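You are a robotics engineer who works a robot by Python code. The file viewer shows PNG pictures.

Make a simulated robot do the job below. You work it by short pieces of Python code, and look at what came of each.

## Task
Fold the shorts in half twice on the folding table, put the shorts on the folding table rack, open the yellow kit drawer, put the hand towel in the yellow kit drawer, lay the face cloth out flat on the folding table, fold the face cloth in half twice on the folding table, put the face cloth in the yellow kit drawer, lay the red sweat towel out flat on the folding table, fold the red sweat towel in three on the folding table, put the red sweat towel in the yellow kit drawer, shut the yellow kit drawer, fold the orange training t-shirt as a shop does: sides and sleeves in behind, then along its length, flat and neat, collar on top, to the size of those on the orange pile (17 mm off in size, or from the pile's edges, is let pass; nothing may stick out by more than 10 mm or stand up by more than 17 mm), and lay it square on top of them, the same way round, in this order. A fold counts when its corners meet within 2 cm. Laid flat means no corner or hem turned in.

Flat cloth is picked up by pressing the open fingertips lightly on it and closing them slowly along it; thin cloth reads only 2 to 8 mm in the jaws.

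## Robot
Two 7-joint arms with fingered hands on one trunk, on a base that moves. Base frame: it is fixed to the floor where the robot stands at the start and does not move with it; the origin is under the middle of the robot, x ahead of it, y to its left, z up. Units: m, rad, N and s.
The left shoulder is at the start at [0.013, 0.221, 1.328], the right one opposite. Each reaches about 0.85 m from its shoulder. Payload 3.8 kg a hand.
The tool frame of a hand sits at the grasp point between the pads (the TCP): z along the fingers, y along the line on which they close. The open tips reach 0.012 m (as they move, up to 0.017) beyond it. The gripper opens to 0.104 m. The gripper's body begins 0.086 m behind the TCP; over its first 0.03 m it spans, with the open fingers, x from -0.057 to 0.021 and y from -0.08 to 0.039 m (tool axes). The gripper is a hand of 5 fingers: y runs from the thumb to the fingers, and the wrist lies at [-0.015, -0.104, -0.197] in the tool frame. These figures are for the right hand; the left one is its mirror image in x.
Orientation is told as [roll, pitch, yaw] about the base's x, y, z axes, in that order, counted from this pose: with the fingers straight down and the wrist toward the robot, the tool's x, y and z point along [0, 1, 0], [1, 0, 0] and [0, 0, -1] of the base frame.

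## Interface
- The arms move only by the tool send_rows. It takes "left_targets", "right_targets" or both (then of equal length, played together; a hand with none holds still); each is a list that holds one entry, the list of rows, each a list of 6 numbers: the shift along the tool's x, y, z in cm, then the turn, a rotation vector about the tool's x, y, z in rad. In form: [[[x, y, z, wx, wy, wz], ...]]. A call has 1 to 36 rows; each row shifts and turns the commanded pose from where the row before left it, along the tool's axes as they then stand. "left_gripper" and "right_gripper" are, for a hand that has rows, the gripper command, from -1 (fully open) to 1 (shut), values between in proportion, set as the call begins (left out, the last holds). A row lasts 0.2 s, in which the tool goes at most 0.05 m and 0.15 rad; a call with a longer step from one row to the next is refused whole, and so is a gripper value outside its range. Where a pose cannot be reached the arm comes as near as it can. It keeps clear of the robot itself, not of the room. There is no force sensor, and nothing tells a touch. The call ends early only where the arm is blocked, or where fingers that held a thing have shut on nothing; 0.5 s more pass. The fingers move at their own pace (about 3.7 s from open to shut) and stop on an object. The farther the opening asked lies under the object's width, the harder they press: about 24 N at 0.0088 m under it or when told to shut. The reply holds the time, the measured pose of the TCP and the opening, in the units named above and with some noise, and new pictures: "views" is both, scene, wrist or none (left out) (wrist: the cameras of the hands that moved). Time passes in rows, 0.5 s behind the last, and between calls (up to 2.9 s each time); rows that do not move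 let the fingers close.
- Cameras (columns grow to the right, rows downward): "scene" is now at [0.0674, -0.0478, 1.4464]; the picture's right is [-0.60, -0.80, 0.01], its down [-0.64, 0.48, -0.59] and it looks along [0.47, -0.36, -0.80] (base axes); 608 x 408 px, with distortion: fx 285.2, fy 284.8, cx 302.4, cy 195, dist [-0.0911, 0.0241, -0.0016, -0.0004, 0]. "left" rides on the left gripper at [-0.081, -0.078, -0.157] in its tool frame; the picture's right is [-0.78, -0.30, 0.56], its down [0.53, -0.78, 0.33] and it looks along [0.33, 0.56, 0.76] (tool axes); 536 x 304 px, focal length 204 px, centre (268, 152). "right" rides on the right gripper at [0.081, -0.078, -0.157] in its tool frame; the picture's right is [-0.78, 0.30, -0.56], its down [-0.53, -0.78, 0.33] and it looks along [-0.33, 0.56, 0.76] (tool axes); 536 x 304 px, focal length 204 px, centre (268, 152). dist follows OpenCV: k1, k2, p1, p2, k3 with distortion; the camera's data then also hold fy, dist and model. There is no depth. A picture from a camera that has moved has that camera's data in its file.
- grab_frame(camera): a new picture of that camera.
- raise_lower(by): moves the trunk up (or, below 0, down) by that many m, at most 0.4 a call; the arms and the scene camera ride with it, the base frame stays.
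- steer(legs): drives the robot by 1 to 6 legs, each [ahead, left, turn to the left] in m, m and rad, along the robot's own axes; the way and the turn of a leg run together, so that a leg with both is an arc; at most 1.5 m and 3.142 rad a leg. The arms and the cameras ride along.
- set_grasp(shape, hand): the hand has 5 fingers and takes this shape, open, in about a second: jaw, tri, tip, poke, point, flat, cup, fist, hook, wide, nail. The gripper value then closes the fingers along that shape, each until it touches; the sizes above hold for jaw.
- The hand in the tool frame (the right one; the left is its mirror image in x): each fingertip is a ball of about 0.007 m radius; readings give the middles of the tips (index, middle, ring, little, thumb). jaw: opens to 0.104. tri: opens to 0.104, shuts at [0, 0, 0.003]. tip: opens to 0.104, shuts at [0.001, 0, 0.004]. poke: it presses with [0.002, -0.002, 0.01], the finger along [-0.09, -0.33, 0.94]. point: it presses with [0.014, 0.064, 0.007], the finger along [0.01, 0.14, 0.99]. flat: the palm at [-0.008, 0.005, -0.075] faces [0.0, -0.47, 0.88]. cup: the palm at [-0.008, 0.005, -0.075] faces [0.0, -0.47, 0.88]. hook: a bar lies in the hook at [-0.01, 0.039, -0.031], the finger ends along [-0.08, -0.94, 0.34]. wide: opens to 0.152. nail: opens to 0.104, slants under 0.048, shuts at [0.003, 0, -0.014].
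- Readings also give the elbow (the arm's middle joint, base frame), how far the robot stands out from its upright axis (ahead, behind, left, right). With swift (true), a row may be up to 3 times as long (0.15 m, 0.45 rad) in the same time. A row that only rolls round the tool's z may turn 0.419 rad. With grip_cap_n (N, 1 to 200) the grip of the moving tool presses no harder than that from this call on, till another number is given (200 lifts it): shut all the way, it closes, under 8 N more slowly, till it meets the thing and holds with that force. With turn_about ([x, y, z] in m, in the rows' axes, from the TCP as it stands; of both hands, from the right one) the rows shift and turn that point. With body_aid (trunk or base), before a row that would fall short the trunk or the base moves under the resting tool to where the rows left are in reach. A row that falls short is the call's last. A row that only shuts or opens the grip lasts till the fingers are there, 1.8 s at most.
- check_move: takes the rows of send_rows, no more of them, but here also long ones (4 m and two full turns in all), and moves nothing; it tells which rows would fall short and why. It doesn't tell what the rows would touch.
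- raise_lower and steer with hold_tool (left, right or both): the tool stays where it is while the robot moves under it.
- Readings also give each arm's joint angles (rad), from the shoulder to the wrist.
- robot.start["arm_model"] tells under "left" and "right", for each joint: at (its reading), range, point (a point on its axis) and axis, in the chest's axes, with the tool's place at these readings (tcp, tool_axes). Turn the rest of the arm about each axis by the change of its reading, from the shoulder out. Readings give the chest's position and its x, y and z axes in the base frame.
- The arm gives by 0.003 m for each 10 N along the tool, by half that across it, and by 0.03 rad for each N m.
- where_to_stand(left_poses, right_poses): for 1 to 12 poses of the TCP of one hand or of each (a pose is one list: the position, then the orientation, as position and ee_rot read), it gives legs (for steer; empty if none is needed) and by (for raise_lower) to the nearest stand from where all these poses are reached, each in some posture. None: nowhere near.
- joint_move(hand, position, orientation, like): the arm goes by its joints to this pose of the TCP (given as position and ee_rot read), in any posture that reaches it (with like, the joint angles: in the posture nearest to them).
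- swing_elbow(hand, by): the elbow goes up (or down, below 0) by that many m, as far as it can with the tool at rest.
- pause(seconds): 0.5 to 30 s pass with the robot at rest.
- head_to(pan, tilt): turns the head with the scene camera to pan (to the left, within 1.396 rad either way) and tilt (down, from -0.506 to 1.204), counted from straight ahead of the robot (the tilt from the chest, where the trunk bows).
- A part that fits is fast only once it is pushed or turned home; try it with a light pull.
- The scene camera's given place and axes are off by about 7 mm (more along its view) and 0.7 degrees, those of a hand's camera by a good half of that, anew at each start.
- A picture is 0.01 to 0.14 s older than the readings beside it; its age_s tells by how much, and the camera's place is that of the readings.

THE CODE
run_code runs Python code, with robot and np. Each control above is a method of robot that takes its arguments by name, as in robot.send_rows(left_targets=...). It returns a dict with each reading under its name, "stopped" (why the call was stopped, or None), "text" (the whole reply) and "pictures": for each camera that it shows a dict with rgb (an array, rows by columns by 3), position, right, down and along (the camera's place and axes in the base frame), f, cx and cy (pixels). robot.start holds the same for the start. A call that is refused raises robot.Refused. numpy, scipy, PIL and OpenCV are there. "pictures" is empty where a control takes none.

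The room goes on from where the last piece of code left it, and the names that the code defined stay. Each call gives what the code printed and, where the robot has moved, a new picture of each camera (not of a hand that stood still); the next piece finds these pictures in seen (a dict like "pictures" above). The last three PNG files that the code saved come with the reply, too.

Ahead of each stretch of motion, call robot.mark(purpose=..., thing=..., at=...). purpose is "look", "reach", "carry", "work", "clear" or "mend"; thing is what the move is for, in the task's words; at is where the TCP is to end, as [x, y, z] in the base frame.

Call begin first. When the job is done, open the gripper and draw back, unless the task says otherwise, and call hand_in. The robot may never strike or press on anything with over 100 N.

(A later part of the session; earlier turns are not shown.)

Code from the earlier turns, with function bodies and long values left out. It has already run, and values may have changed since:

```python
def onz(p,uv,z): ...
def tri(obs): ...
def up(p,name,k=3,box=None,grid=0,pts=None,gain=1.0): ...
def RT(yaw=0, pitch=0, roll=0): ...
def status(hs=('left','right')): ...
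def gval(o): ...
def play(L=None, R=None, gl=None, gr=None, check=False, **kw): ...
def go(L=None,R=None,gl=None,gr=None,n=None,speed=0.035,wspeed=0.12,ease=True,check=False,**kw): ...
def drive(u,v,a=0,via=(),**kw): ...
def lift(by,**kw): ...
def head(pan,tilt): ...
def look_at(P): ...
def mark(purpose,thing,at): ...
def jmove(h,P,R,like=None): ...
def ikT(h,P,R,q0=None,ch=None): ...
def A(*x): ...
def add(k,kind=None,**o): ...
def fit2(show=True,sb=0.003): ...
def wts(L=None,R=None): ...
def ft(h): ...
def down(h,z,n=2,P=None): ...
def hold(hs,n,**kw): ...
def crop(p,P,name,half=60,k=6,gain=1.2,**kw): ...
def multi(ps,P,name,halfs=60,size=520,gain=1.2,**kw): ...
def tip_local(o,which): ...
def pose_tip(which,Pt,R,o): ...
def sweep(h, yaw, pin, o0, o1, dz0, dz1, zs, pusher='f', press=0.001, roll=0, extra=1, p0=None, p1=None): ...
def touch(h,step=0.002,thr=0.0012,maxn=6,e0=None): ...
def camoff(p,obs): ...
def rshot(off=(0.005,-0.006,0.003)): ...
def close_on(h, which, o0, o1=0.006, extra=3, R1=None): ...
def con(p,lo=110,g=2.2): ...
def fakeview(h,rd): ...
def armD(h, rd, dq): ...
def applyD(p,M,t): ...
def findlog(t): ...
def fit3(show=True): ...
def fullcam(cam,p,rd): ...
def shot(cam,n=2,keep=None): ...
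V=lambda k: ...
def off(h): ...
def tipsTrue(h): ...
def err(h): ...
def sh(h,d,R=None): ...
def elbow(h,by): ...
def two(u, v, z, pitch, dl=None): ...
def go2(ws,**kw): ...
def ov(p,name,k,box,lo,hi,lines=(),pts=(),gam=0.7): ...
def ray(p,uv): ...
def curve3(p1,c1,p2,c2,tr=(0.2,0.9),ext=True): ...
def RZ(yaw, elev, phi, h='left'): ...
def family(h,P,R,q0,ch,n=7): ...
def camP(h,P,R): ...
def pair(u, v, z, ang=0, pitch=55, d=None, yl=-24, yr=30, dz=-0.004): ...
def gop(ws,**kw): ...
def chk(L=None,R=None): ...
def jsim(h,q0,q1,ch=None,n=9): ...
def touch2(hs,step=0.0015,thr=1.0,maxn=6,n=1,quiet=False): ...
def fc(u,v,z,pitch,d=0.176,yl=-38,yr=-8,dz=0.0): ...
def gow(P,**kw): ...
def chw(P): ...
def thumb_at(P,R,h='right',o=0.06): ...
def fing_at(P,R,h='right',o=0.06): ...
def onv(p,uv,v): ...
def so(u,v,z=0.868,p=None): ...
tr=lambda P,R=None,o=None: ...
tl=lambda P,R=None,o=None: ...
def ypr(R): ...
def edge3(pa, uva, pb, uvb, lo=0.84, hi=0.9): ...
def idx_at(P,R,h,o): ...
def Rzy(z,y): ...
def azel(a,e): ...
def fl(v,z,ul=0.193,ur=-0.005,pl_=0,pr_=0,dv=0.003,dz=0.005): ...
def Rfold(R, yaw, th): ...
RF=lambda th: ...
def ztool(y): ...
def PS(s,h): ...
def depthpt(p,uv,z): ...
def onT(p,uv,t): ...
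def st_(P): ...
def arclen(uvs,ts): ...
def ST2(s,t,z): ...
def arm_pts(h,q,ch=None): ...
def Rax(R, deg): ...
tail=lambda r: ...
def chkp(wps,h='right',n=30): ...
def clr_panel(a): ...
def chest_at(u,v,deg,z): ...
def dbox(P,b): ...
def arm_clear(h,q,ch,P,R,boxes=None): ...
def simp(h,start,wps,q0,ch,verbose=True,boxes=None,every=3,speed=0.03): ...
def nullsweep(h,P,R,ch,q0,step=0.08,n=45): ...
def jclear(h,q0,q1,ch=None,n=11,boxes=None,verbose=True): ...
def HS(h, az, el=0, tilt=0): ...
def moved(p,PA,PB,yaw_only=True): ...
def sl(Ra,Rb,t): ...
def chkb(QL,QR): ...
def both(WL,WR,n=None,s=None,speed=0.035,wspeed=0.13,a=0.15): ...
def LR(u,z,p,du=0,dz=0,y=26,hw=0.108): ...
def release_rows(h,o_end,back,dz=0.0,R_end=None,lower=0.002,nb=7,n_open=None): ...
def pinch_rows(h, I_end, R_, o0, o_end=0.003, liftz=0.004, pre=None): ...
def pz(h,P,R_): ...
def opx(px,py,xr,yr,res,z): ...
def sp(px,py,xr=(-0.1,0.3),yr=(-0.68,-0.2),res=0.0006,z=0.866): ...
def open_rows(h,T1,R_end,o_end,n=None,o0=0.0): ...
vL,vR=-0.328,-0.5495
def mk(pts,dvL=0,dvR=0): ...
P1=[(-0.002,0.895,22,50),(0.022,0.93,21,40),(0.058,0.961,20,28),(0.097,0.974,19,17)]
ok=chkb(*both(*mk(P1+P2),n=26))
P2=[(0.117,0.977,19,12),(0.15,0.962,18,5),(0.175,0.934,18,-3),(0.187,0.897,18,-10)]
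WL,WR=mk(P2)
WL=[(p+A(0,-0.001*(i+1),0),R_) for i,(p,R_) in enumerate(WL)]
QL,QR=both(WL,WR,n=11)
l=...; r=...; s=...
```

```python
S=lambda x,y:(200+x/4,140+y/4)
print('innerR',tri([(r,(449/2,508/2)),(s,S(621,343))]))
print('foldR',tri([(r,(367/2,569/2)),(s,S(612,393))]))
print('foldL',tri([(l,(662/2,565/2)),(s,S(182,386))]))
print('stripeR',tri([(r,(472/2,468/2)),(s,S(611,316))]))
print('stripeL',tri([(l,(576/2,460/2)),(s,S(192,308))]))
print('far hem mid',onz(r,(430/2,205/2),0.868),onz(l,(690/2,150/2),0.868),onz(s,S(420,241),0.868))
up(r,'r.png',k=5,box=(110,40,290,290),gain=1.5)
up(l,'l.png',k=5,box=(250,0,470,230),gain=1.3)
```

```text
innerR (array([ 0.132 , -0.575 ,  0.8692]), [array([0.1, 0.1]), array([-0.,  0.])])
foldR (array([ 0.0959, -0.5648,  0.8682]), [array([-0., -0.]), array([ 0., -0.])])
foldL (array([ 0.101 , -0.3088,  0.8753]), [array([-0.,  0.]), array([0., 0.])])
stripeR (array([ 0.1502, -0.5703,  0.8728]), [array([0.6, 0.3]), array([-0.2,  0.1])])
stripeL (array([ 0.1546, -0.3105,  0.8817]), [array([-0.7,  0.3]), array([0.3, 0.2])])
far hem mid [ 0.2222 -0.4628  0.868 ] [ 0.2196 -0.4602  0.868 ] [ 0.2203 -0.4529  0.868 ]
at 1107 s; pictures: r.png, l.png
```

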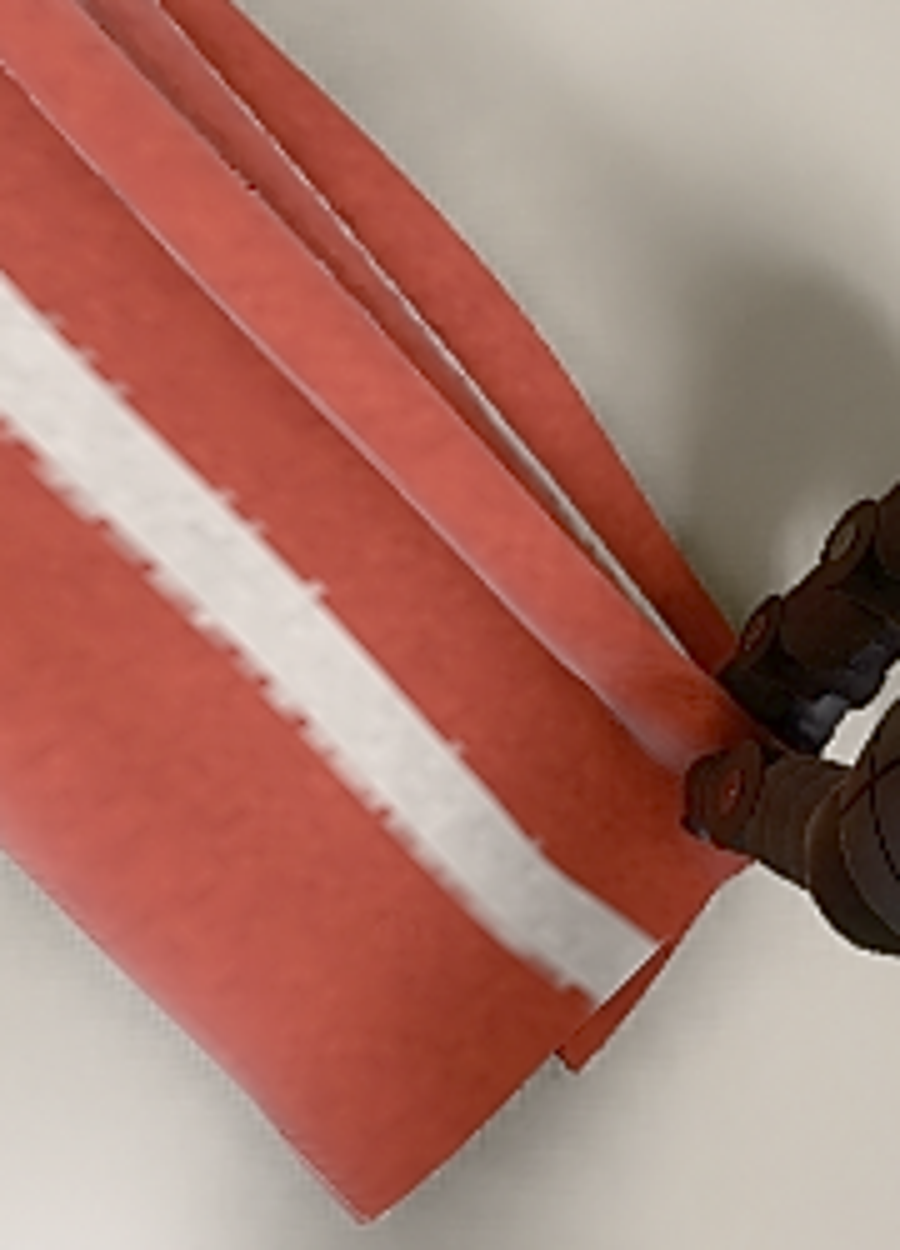

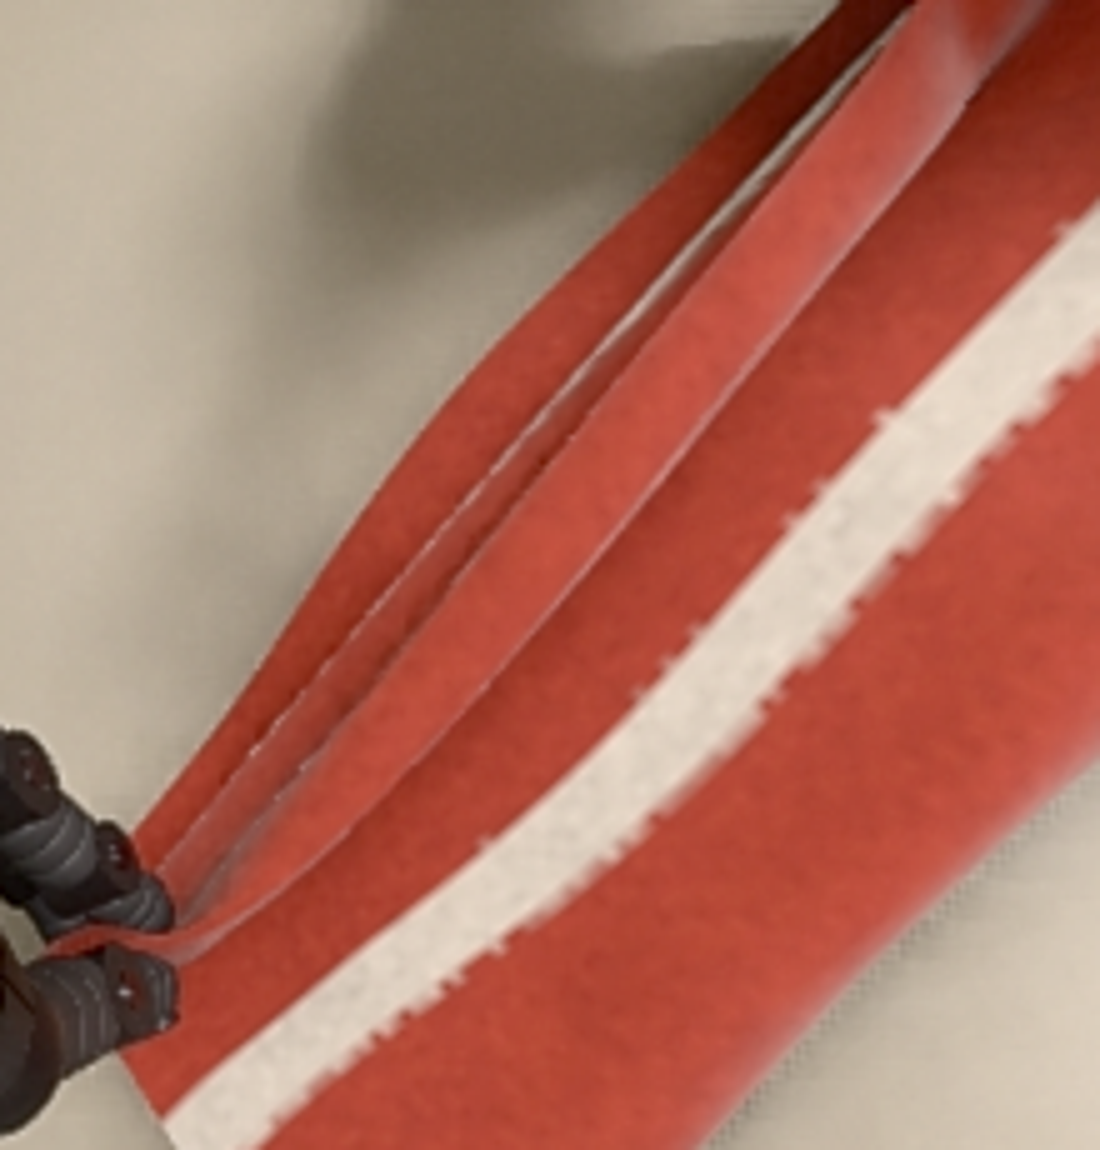

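```python
P3=[(0.17,0.928,18,-6),(0.14,0.963,18,0),(0.115,0.977,18,4),(0.102,0.975,18,5)]
WL,WR=mk(P3,dvL=-0.003)
QL,QR=both(WL,WR,n=10)
if chkb(QL,QR):
    mark('mend','red sweat towel',A(0.102,-0.44,0.975))
    play(L=QL,R=QR)
    status(['left','right'])
    r=shot('right',2); l=shot('left',2); s=shot('scene',2)
    up(r,'r.png',k=4,box=(20,0,320,280),gain=1.5)
    up(l,'l.png',k=4,box=(240,0,536,280),gain=1.3)
    up(s,'s.png',k=4,box=(200,140,410,310))
```

```text
left max step 1.5 0.035
right max step 1.5 0.035
['every row is in reach']
t 1109.1 base [-0.3822 -0.4363 -0.0095] chest [-0.4046 -0.4375  1.3028] trunk [-0.373, 0.083] out [0.53, 0.39, 0.41, 0.4]
  left [ 0.1044 -0.3318  0.9759] err [ 2.059   0.2362 -0.5587] mm [ 0.002  0.005 -0.001] open 0.0 q [0.325, 0.464, -0.496, 1.988, 0.354, -1.297, 0.344] elb [-0.2576 -0.0986  1.055 ]
  right [ 0.1011 -0.549   0.9715] err [ 2.1062 -0.0204 -0.0638] mm [-0.002  0.005 -0.002] open 0.0 q [0.281, 0.414, -0.449, 1.99, 0.328, -1.3, 0.281] elb [-0.2711 -0.7649  1.046 ]
at 1109 s; pictures: scene, right, left, r.png, l.png, s.png
```

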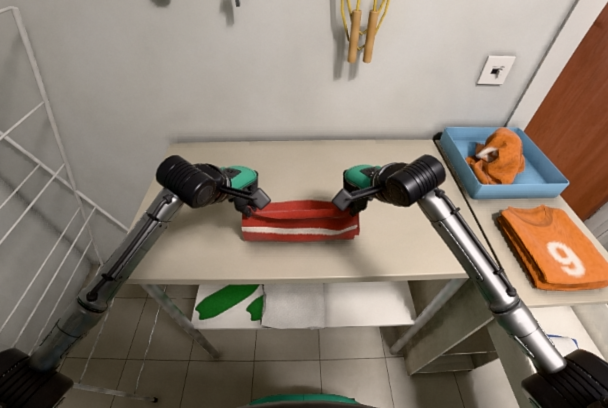

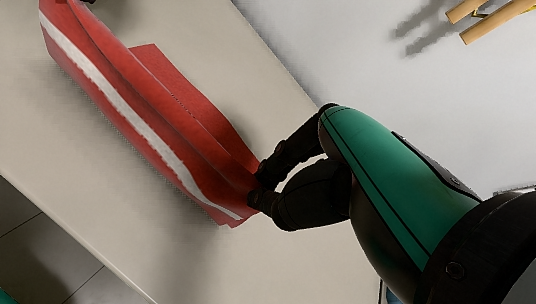

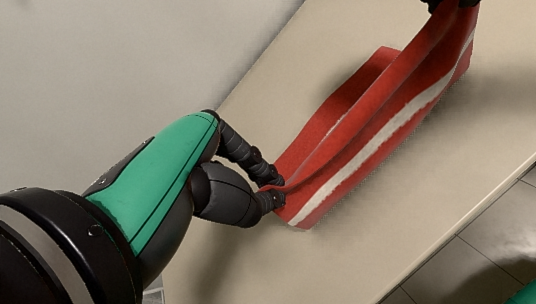

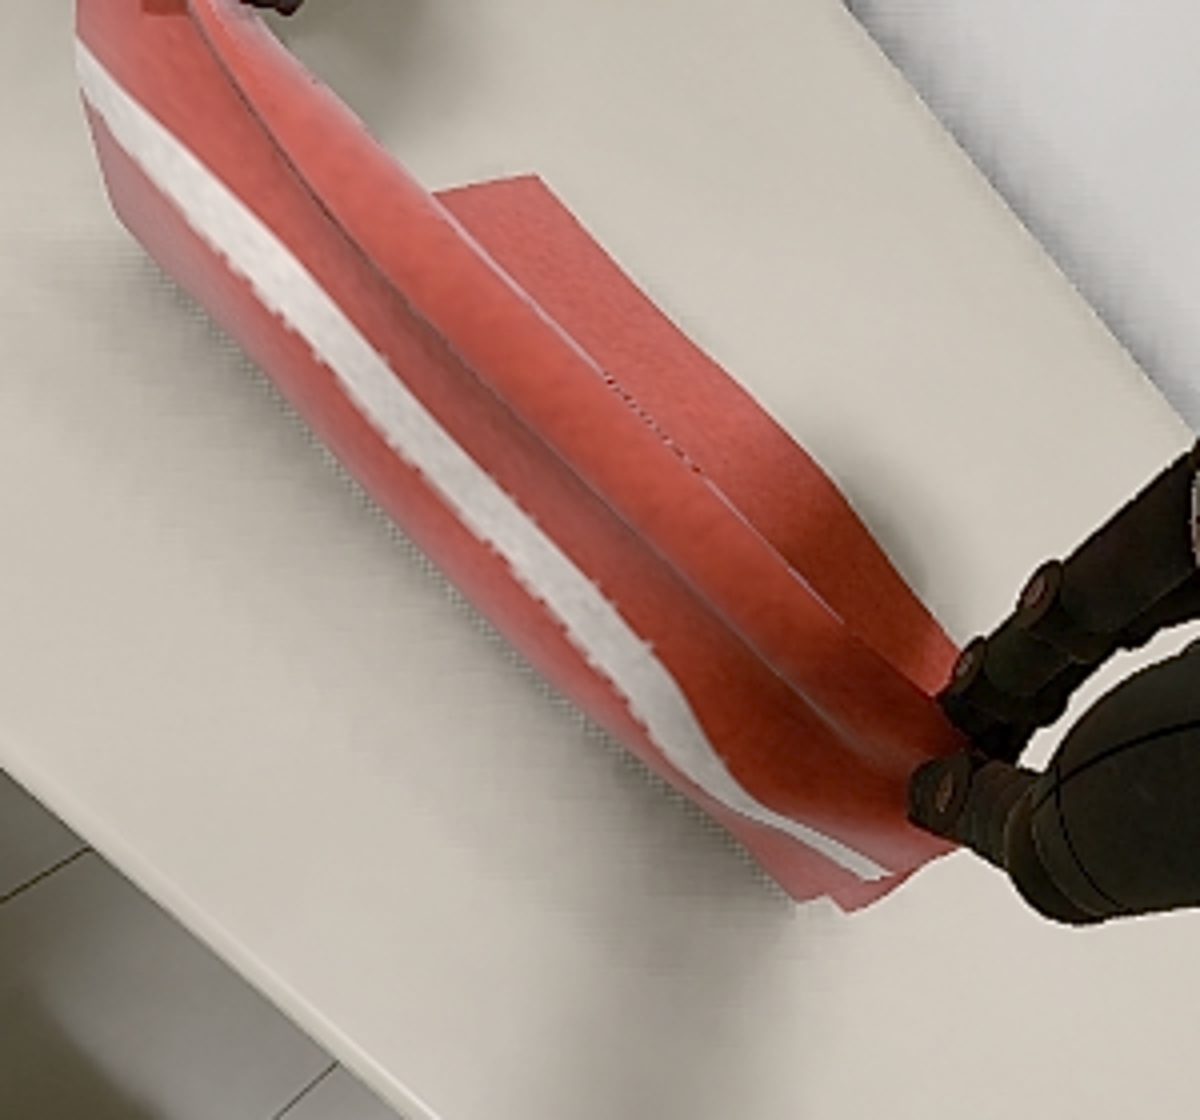

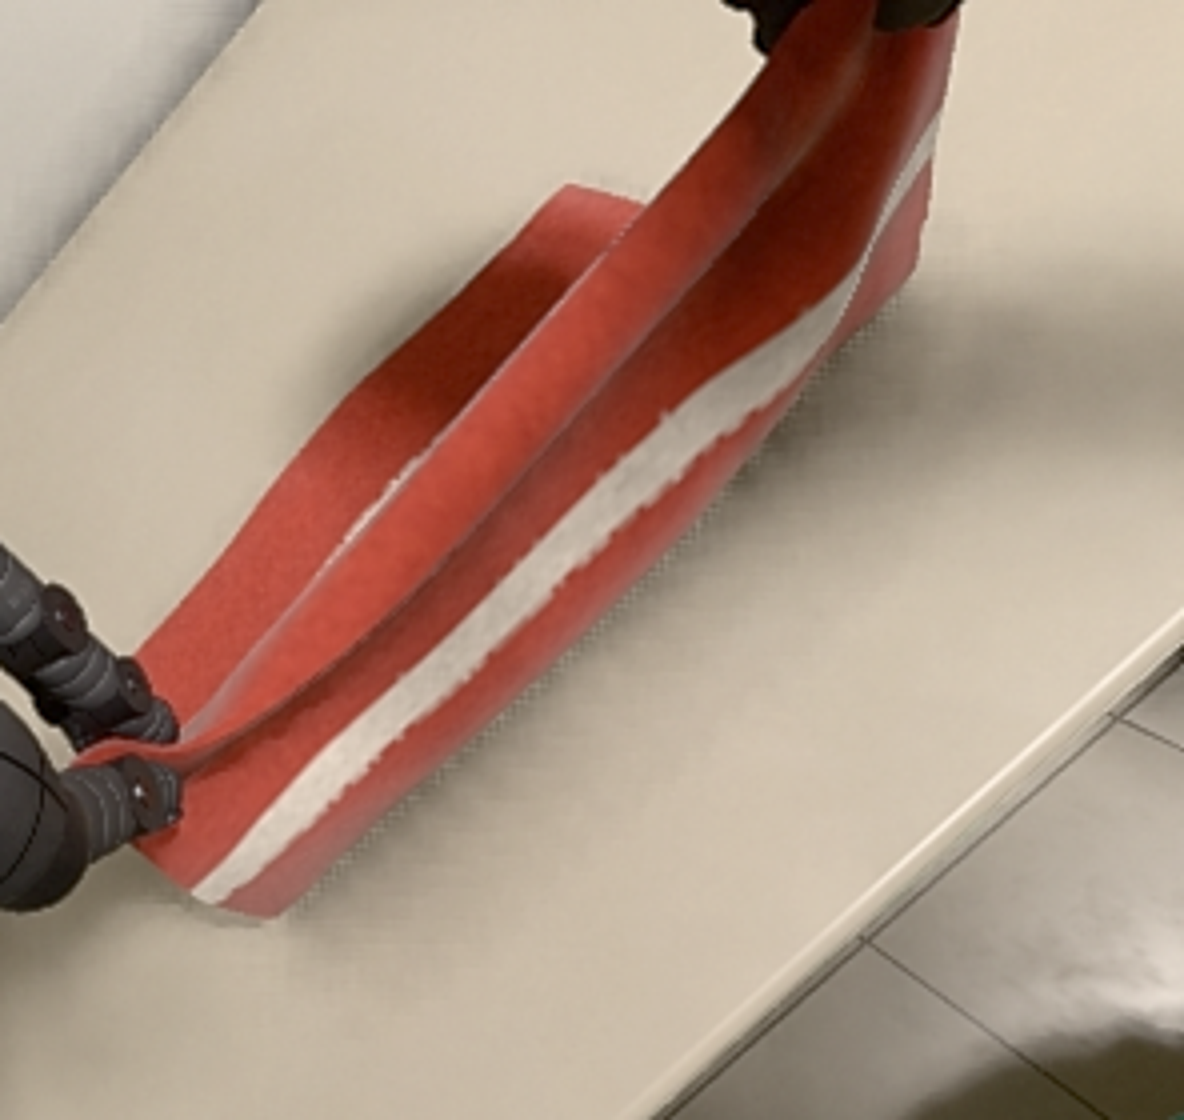

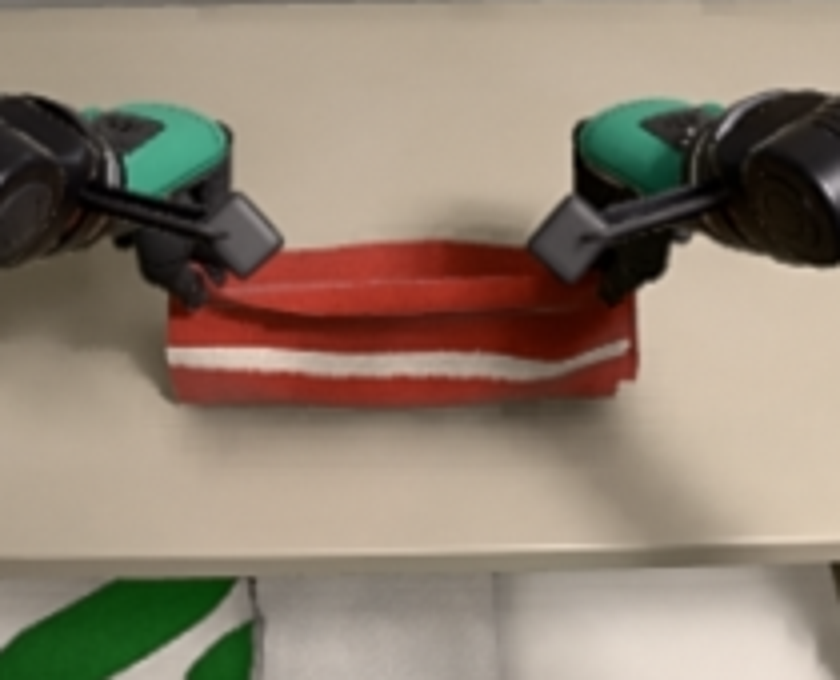

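```python
print('innerR',tri([(r,(20+850/4,912/4)),(s,S(636,379))]),'foldR',tri([(r,(20+795/4,903/4)),(s,S(616,396))]))
P4=[(0.106,0.958,18,2),(0.122,0.936,18,-3),(0.143,0.915,18,-8)]
WL,WR=mk(P4,dvL=-0.003,dvR=0.001)
QL,QR=both(WL,WR,n=7)
if chkb(QL,QR):
    mark('work','red sweat towel',A(0.188,-0.44,0.888))
    play(L=QL,R=QR)
    r=shot('right',2); l=shot('left',2); s=shot('scene',2)
    up(r,'r.png',k=4,box=(20,0,320,300),gain=1.5)
    up(l,'l.png',k=4,box=(240,0,536,300),gain=1.3)
    up(s,'s.png',k=4,box=(200,140,410,310))
```

```text
innerR (array([ 0.0986, -0.5782,  0.8784]), [array([0., 0.]), array([-0.,  0.])]) foldR (array([ 0.092 , -0.5656,  0.8705]), [array([0.5, 0.4]), array([-0.3,  0.1])])
left max step 1.29 0.04
right max step 1.28 0.04
['every row is in reach']
at 1111 s; pictures: scene, right, left, r.png, l.png, s.png
```

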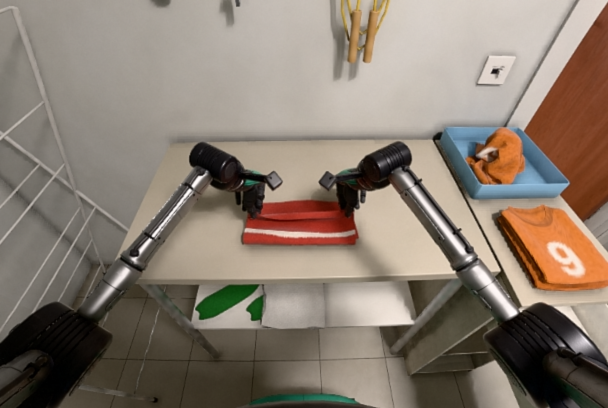

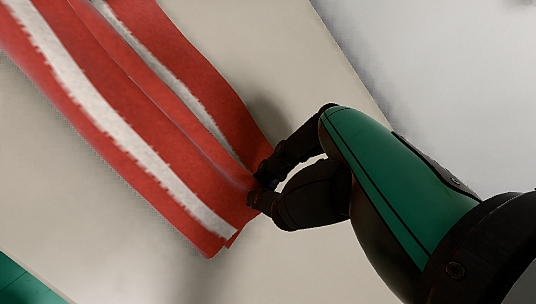

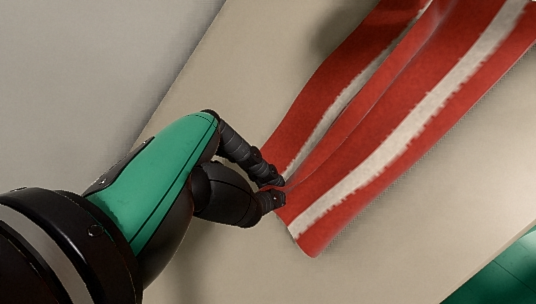

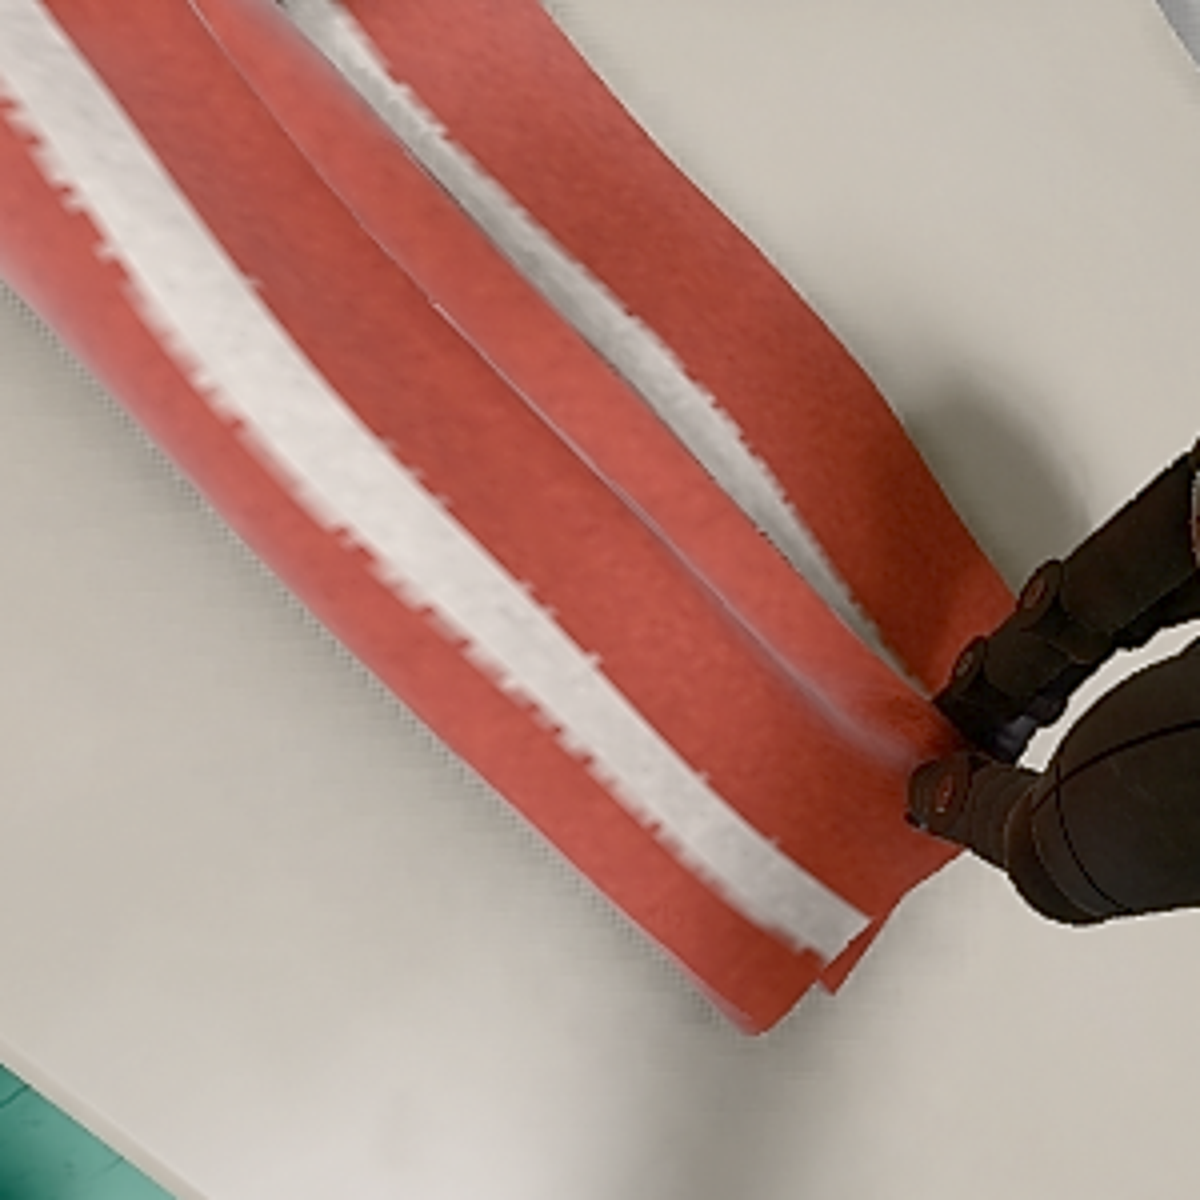

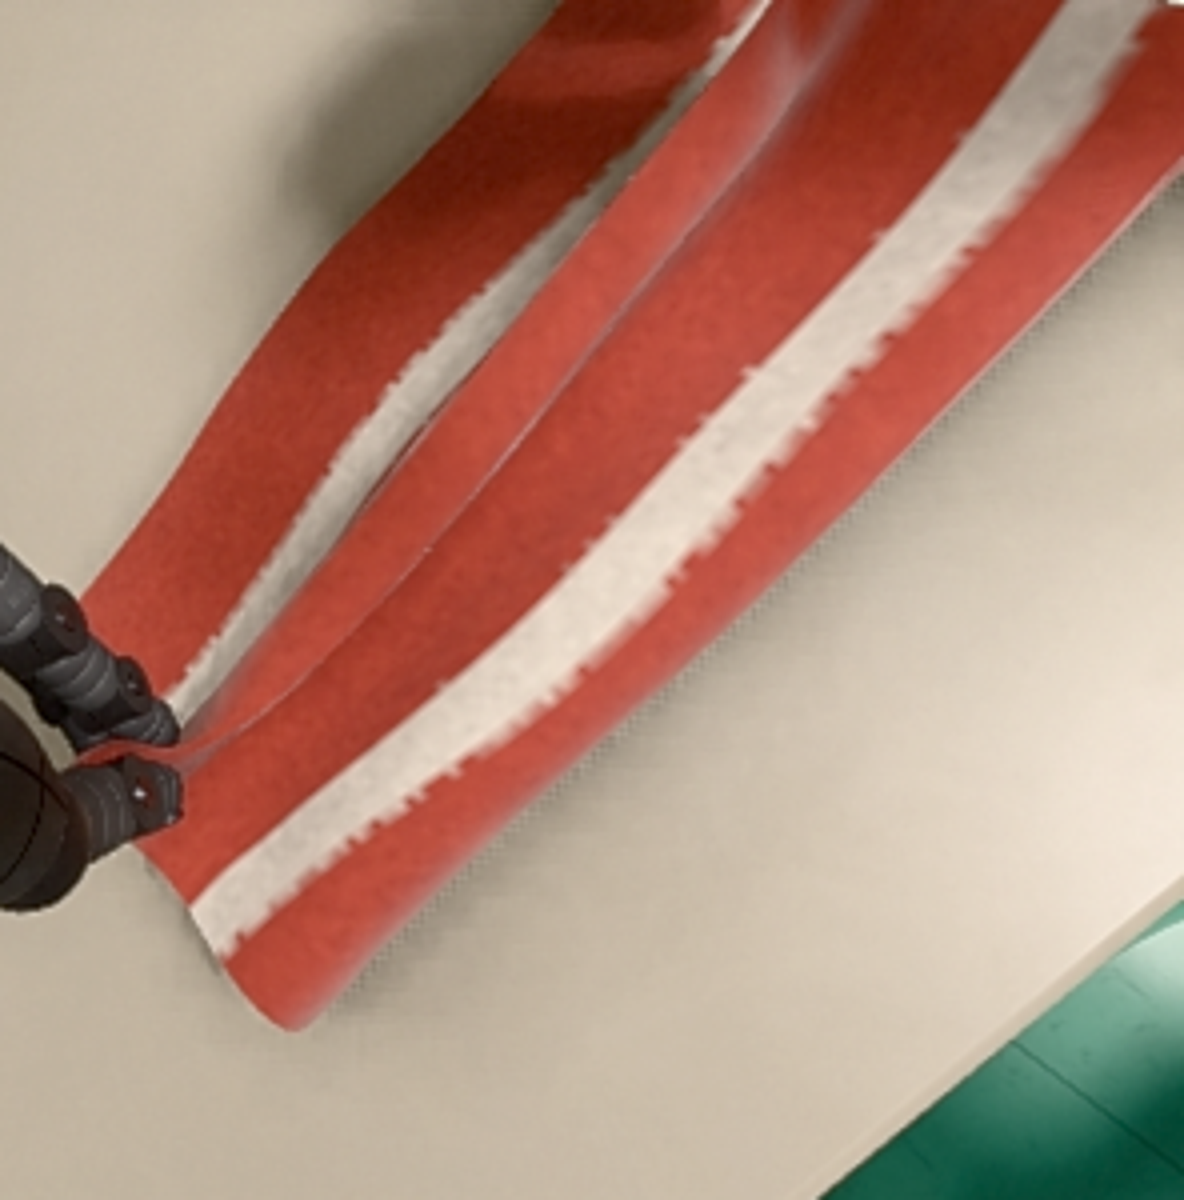

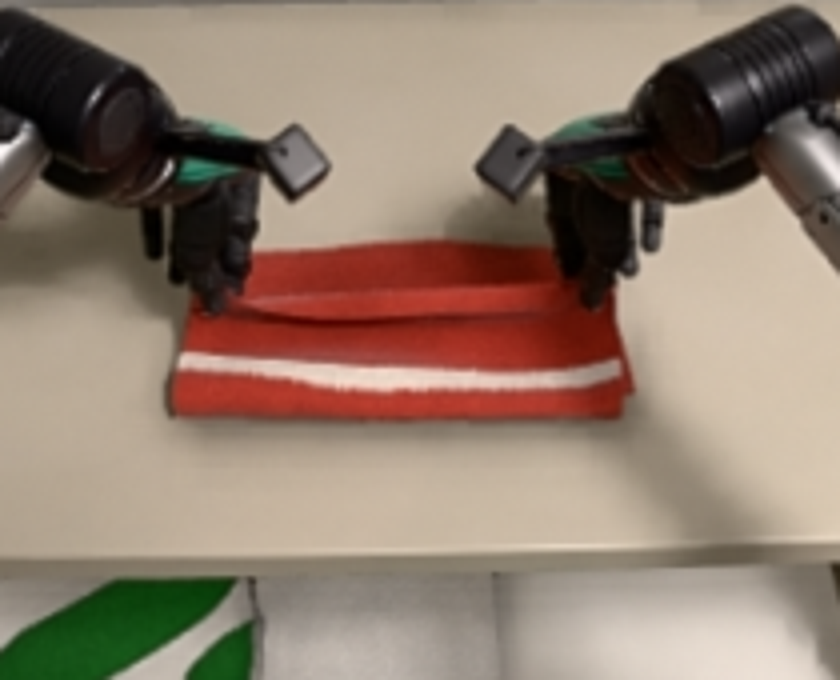

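```python
print('innerR',tri([(r,(20+833/4,995/4)),(s,S(634,393))]),'foldR',tri([(r,(20+757/4,1035/4)),(s,S(621,417))]))
P5=[(0.165,0.899,18,-12),(0.186,0.888,18,-15)]
WL,WR=mk(P5,dvL=-0.003,dvR=0.001)
QL,QR=both(WL,WR,n=6)
if chkb(QL,QR):
    play(L=QL,R=QR)
    print(err('left'),err('right'))
    r=shot('right',2); l=shot('left',2); s=shot('scene',2)
    up(r,'r.png',k=4,box=(20,0,320,304),gain=1.5)
    up(l,'l.png',k=4,box=(240,0,536,304),gain=1.3)
    up(s,'s.png',k=4,box=(200,140,410,310))
```

```text
innerR (array([ 0.0966, -0.5787,  0.8672]), [array([-0.4, -0.2]), array([ 0.2, -0.1])]) foldR (array([ 0.079 , -0.5688,  0.8689]), [array([-1.1, -0.6]), array([ 0.4, -0.2])])
left max step 1.0 0.026
right max step 1.0 0.026
['every row is in reach']
[ 1.9 -0.8 -0.4] [1.1 1.  0.2]
at 1113 s; pictures: scene, right, left, r.png, l.png, s.png
```

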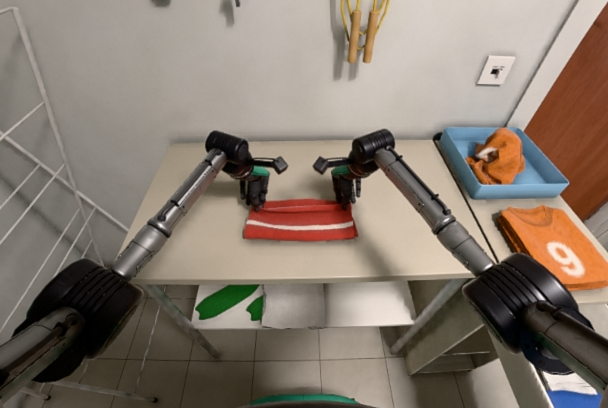

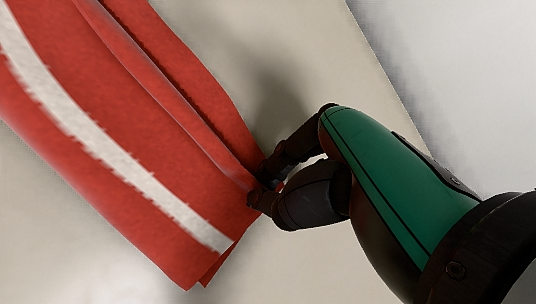

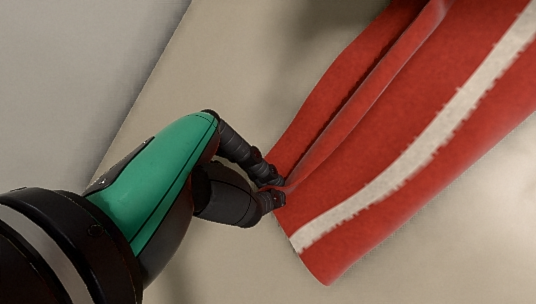

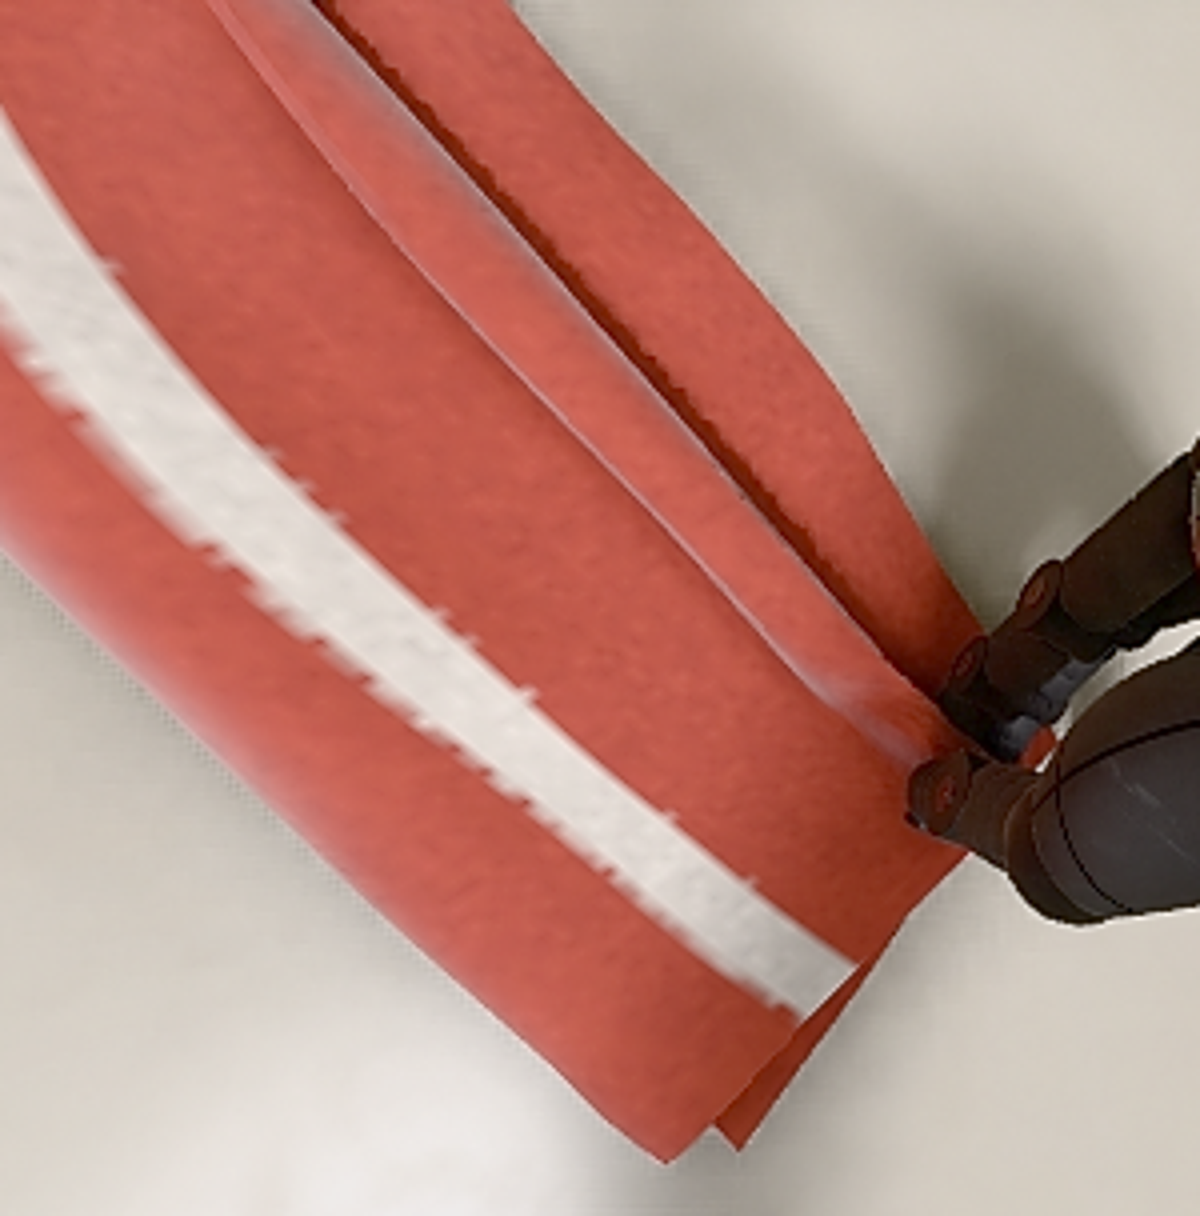

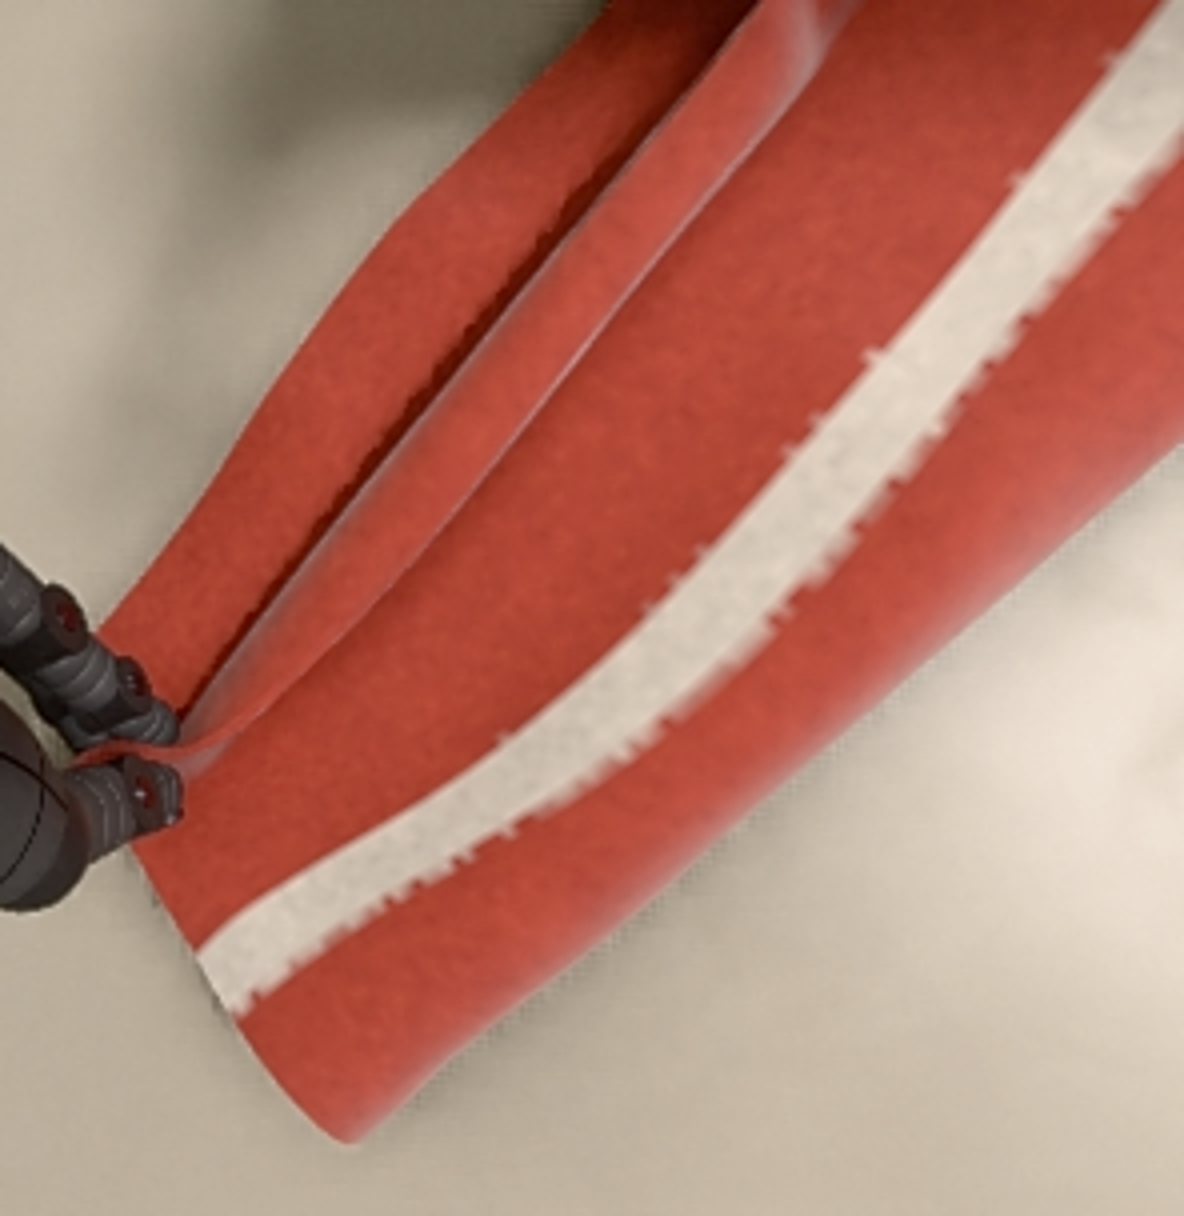

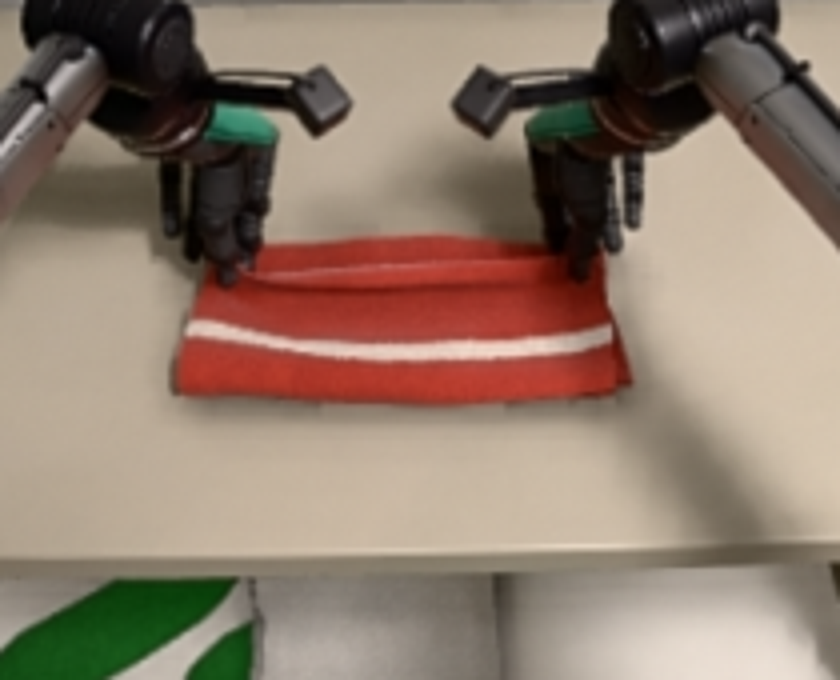

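```python
print('innerR',tri([(r,(20+739/4,1152/4)),(s,S(633,383))]),'foldR',tri([(r,(20+667/4,1163/4)),(s,S(617,391))]))
print('foldL',tri([(l,(240+350/4,1143/4)),(s,S(178,393))]))
print('stripeR',tri([(r,(20+830/4,992/4)),(s,S(611,333))]))
print('stripeL',tri([(l,(240+217/4,987/4)),(s,S(187,327))]))
print('far hem mid',onz(r,(20+840/4,380/4),0.868),onz(l,(240+405/4,215/4),0.868),onz(s,S(420,236),0.868))
for x,y in ((270,245),(300,244),(520,242),(535,243)): print(onz(s,S(x,y),0.864))
print(onz(r,(20+985/4,625/4),0.864), onz(l,(240+100/4,630/4),0.864),onz(r,(20+1050/4,735/4),0.864))
print(tipsTrue('left')[[0,1,2,4]],tipsTrue('right')[[0,1,2,4]])
```

```text
innerR (array([ 0.1011, -0.5777,  0.8709]), [array([0.3, 0.2]), array([-0.1,  0.1])]) foldR (array([ 0.0928, -0.5661,  0.8749]), [array([0.7, 0.4]), array([-0.2,  0.1])])
foldL (array([ 0.0979, -0.3055,  0.8739]), [array([ 1.1, -0.6]), array([-0.4, -0.2])])
stripeR (array([ 0.1336, -0.5673,  0.8775]), [array([1. , 0.5]), array([-0.3,  0.2])])
stripeL (array([ 0.1372, -0.3097,  0.8858]), [array([-0.5,  0.2]), array([0.2, 0.1])])
far hem mid [ 0.2292 -0.4665  0.868 ] [ 0.2251 -0.4683  0.868 ] [ 0.2254 -0.4531  0.868 ]
[ 0.2228 -0.3523  0.864 ]
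[ 0.2233 -0.3724  0.864 ]
[ 0.2221 -0.5203  0.864 ]
[ 0.221  -0.5304  0.864 ]
[ 0.2206 -0.537   0.864 ] [ 0.2219 -0.3417  0.864 ] [ 0.2154 -0.5714  0.864 ]
[[ 0.1868 -0.3385  0.8834]
 [ 0.1917 -0.3252  0.8823]
 [ 0.1948 -0.3053  0.8881]
 [ 0.1752 -0.33    0.888 ]] [[ 0.1892 -0.5409  0.8816]
 [ 0.1905 -0.5543  0.882 ]
 [ 0.196  -0.5749  0.8884]
 [ 0.1746 -0.5498  0.8874]]
at 1113 s; pictures: none, as the robot has not moved
```

```python
P6=[(0.187,0.908,18,-12),(0.199,0.911,18,-12),(0.207,0.901,18,-13),(0.208,0.890,18,-14)]
WL,WR=mk(P6,dvL=-0.004,dvR=0.0)
QL,QR=both(WL,WR,n=7)
if chkb(QL,QR):
    mark('work','red sweat towel',A(0.208,-0.44,0.89))
    play(L=QL,R=QR)
    print(err('left'),err('right'))
    r=shot('right',2); l=shot('left',2); s=shot('scene',2)
    up(r,'r.png',k=4,box=(20,0,320,304),gain=1.5)
    up(l,'l.png',k=4,box=(240,0,536,304),gain=1.3)
    up(s,'s.png',k=4,box=(200,140,410,310))
```

```text
left max step 1.06 0.025
right max step 1.07 0.025
['every row is in reach']
[ 2.8 -0.3 -0.4] [1.9 0.8 0.3]
at 1115 s; pictures: scene, right, left, r.png, l.png, s.png
```

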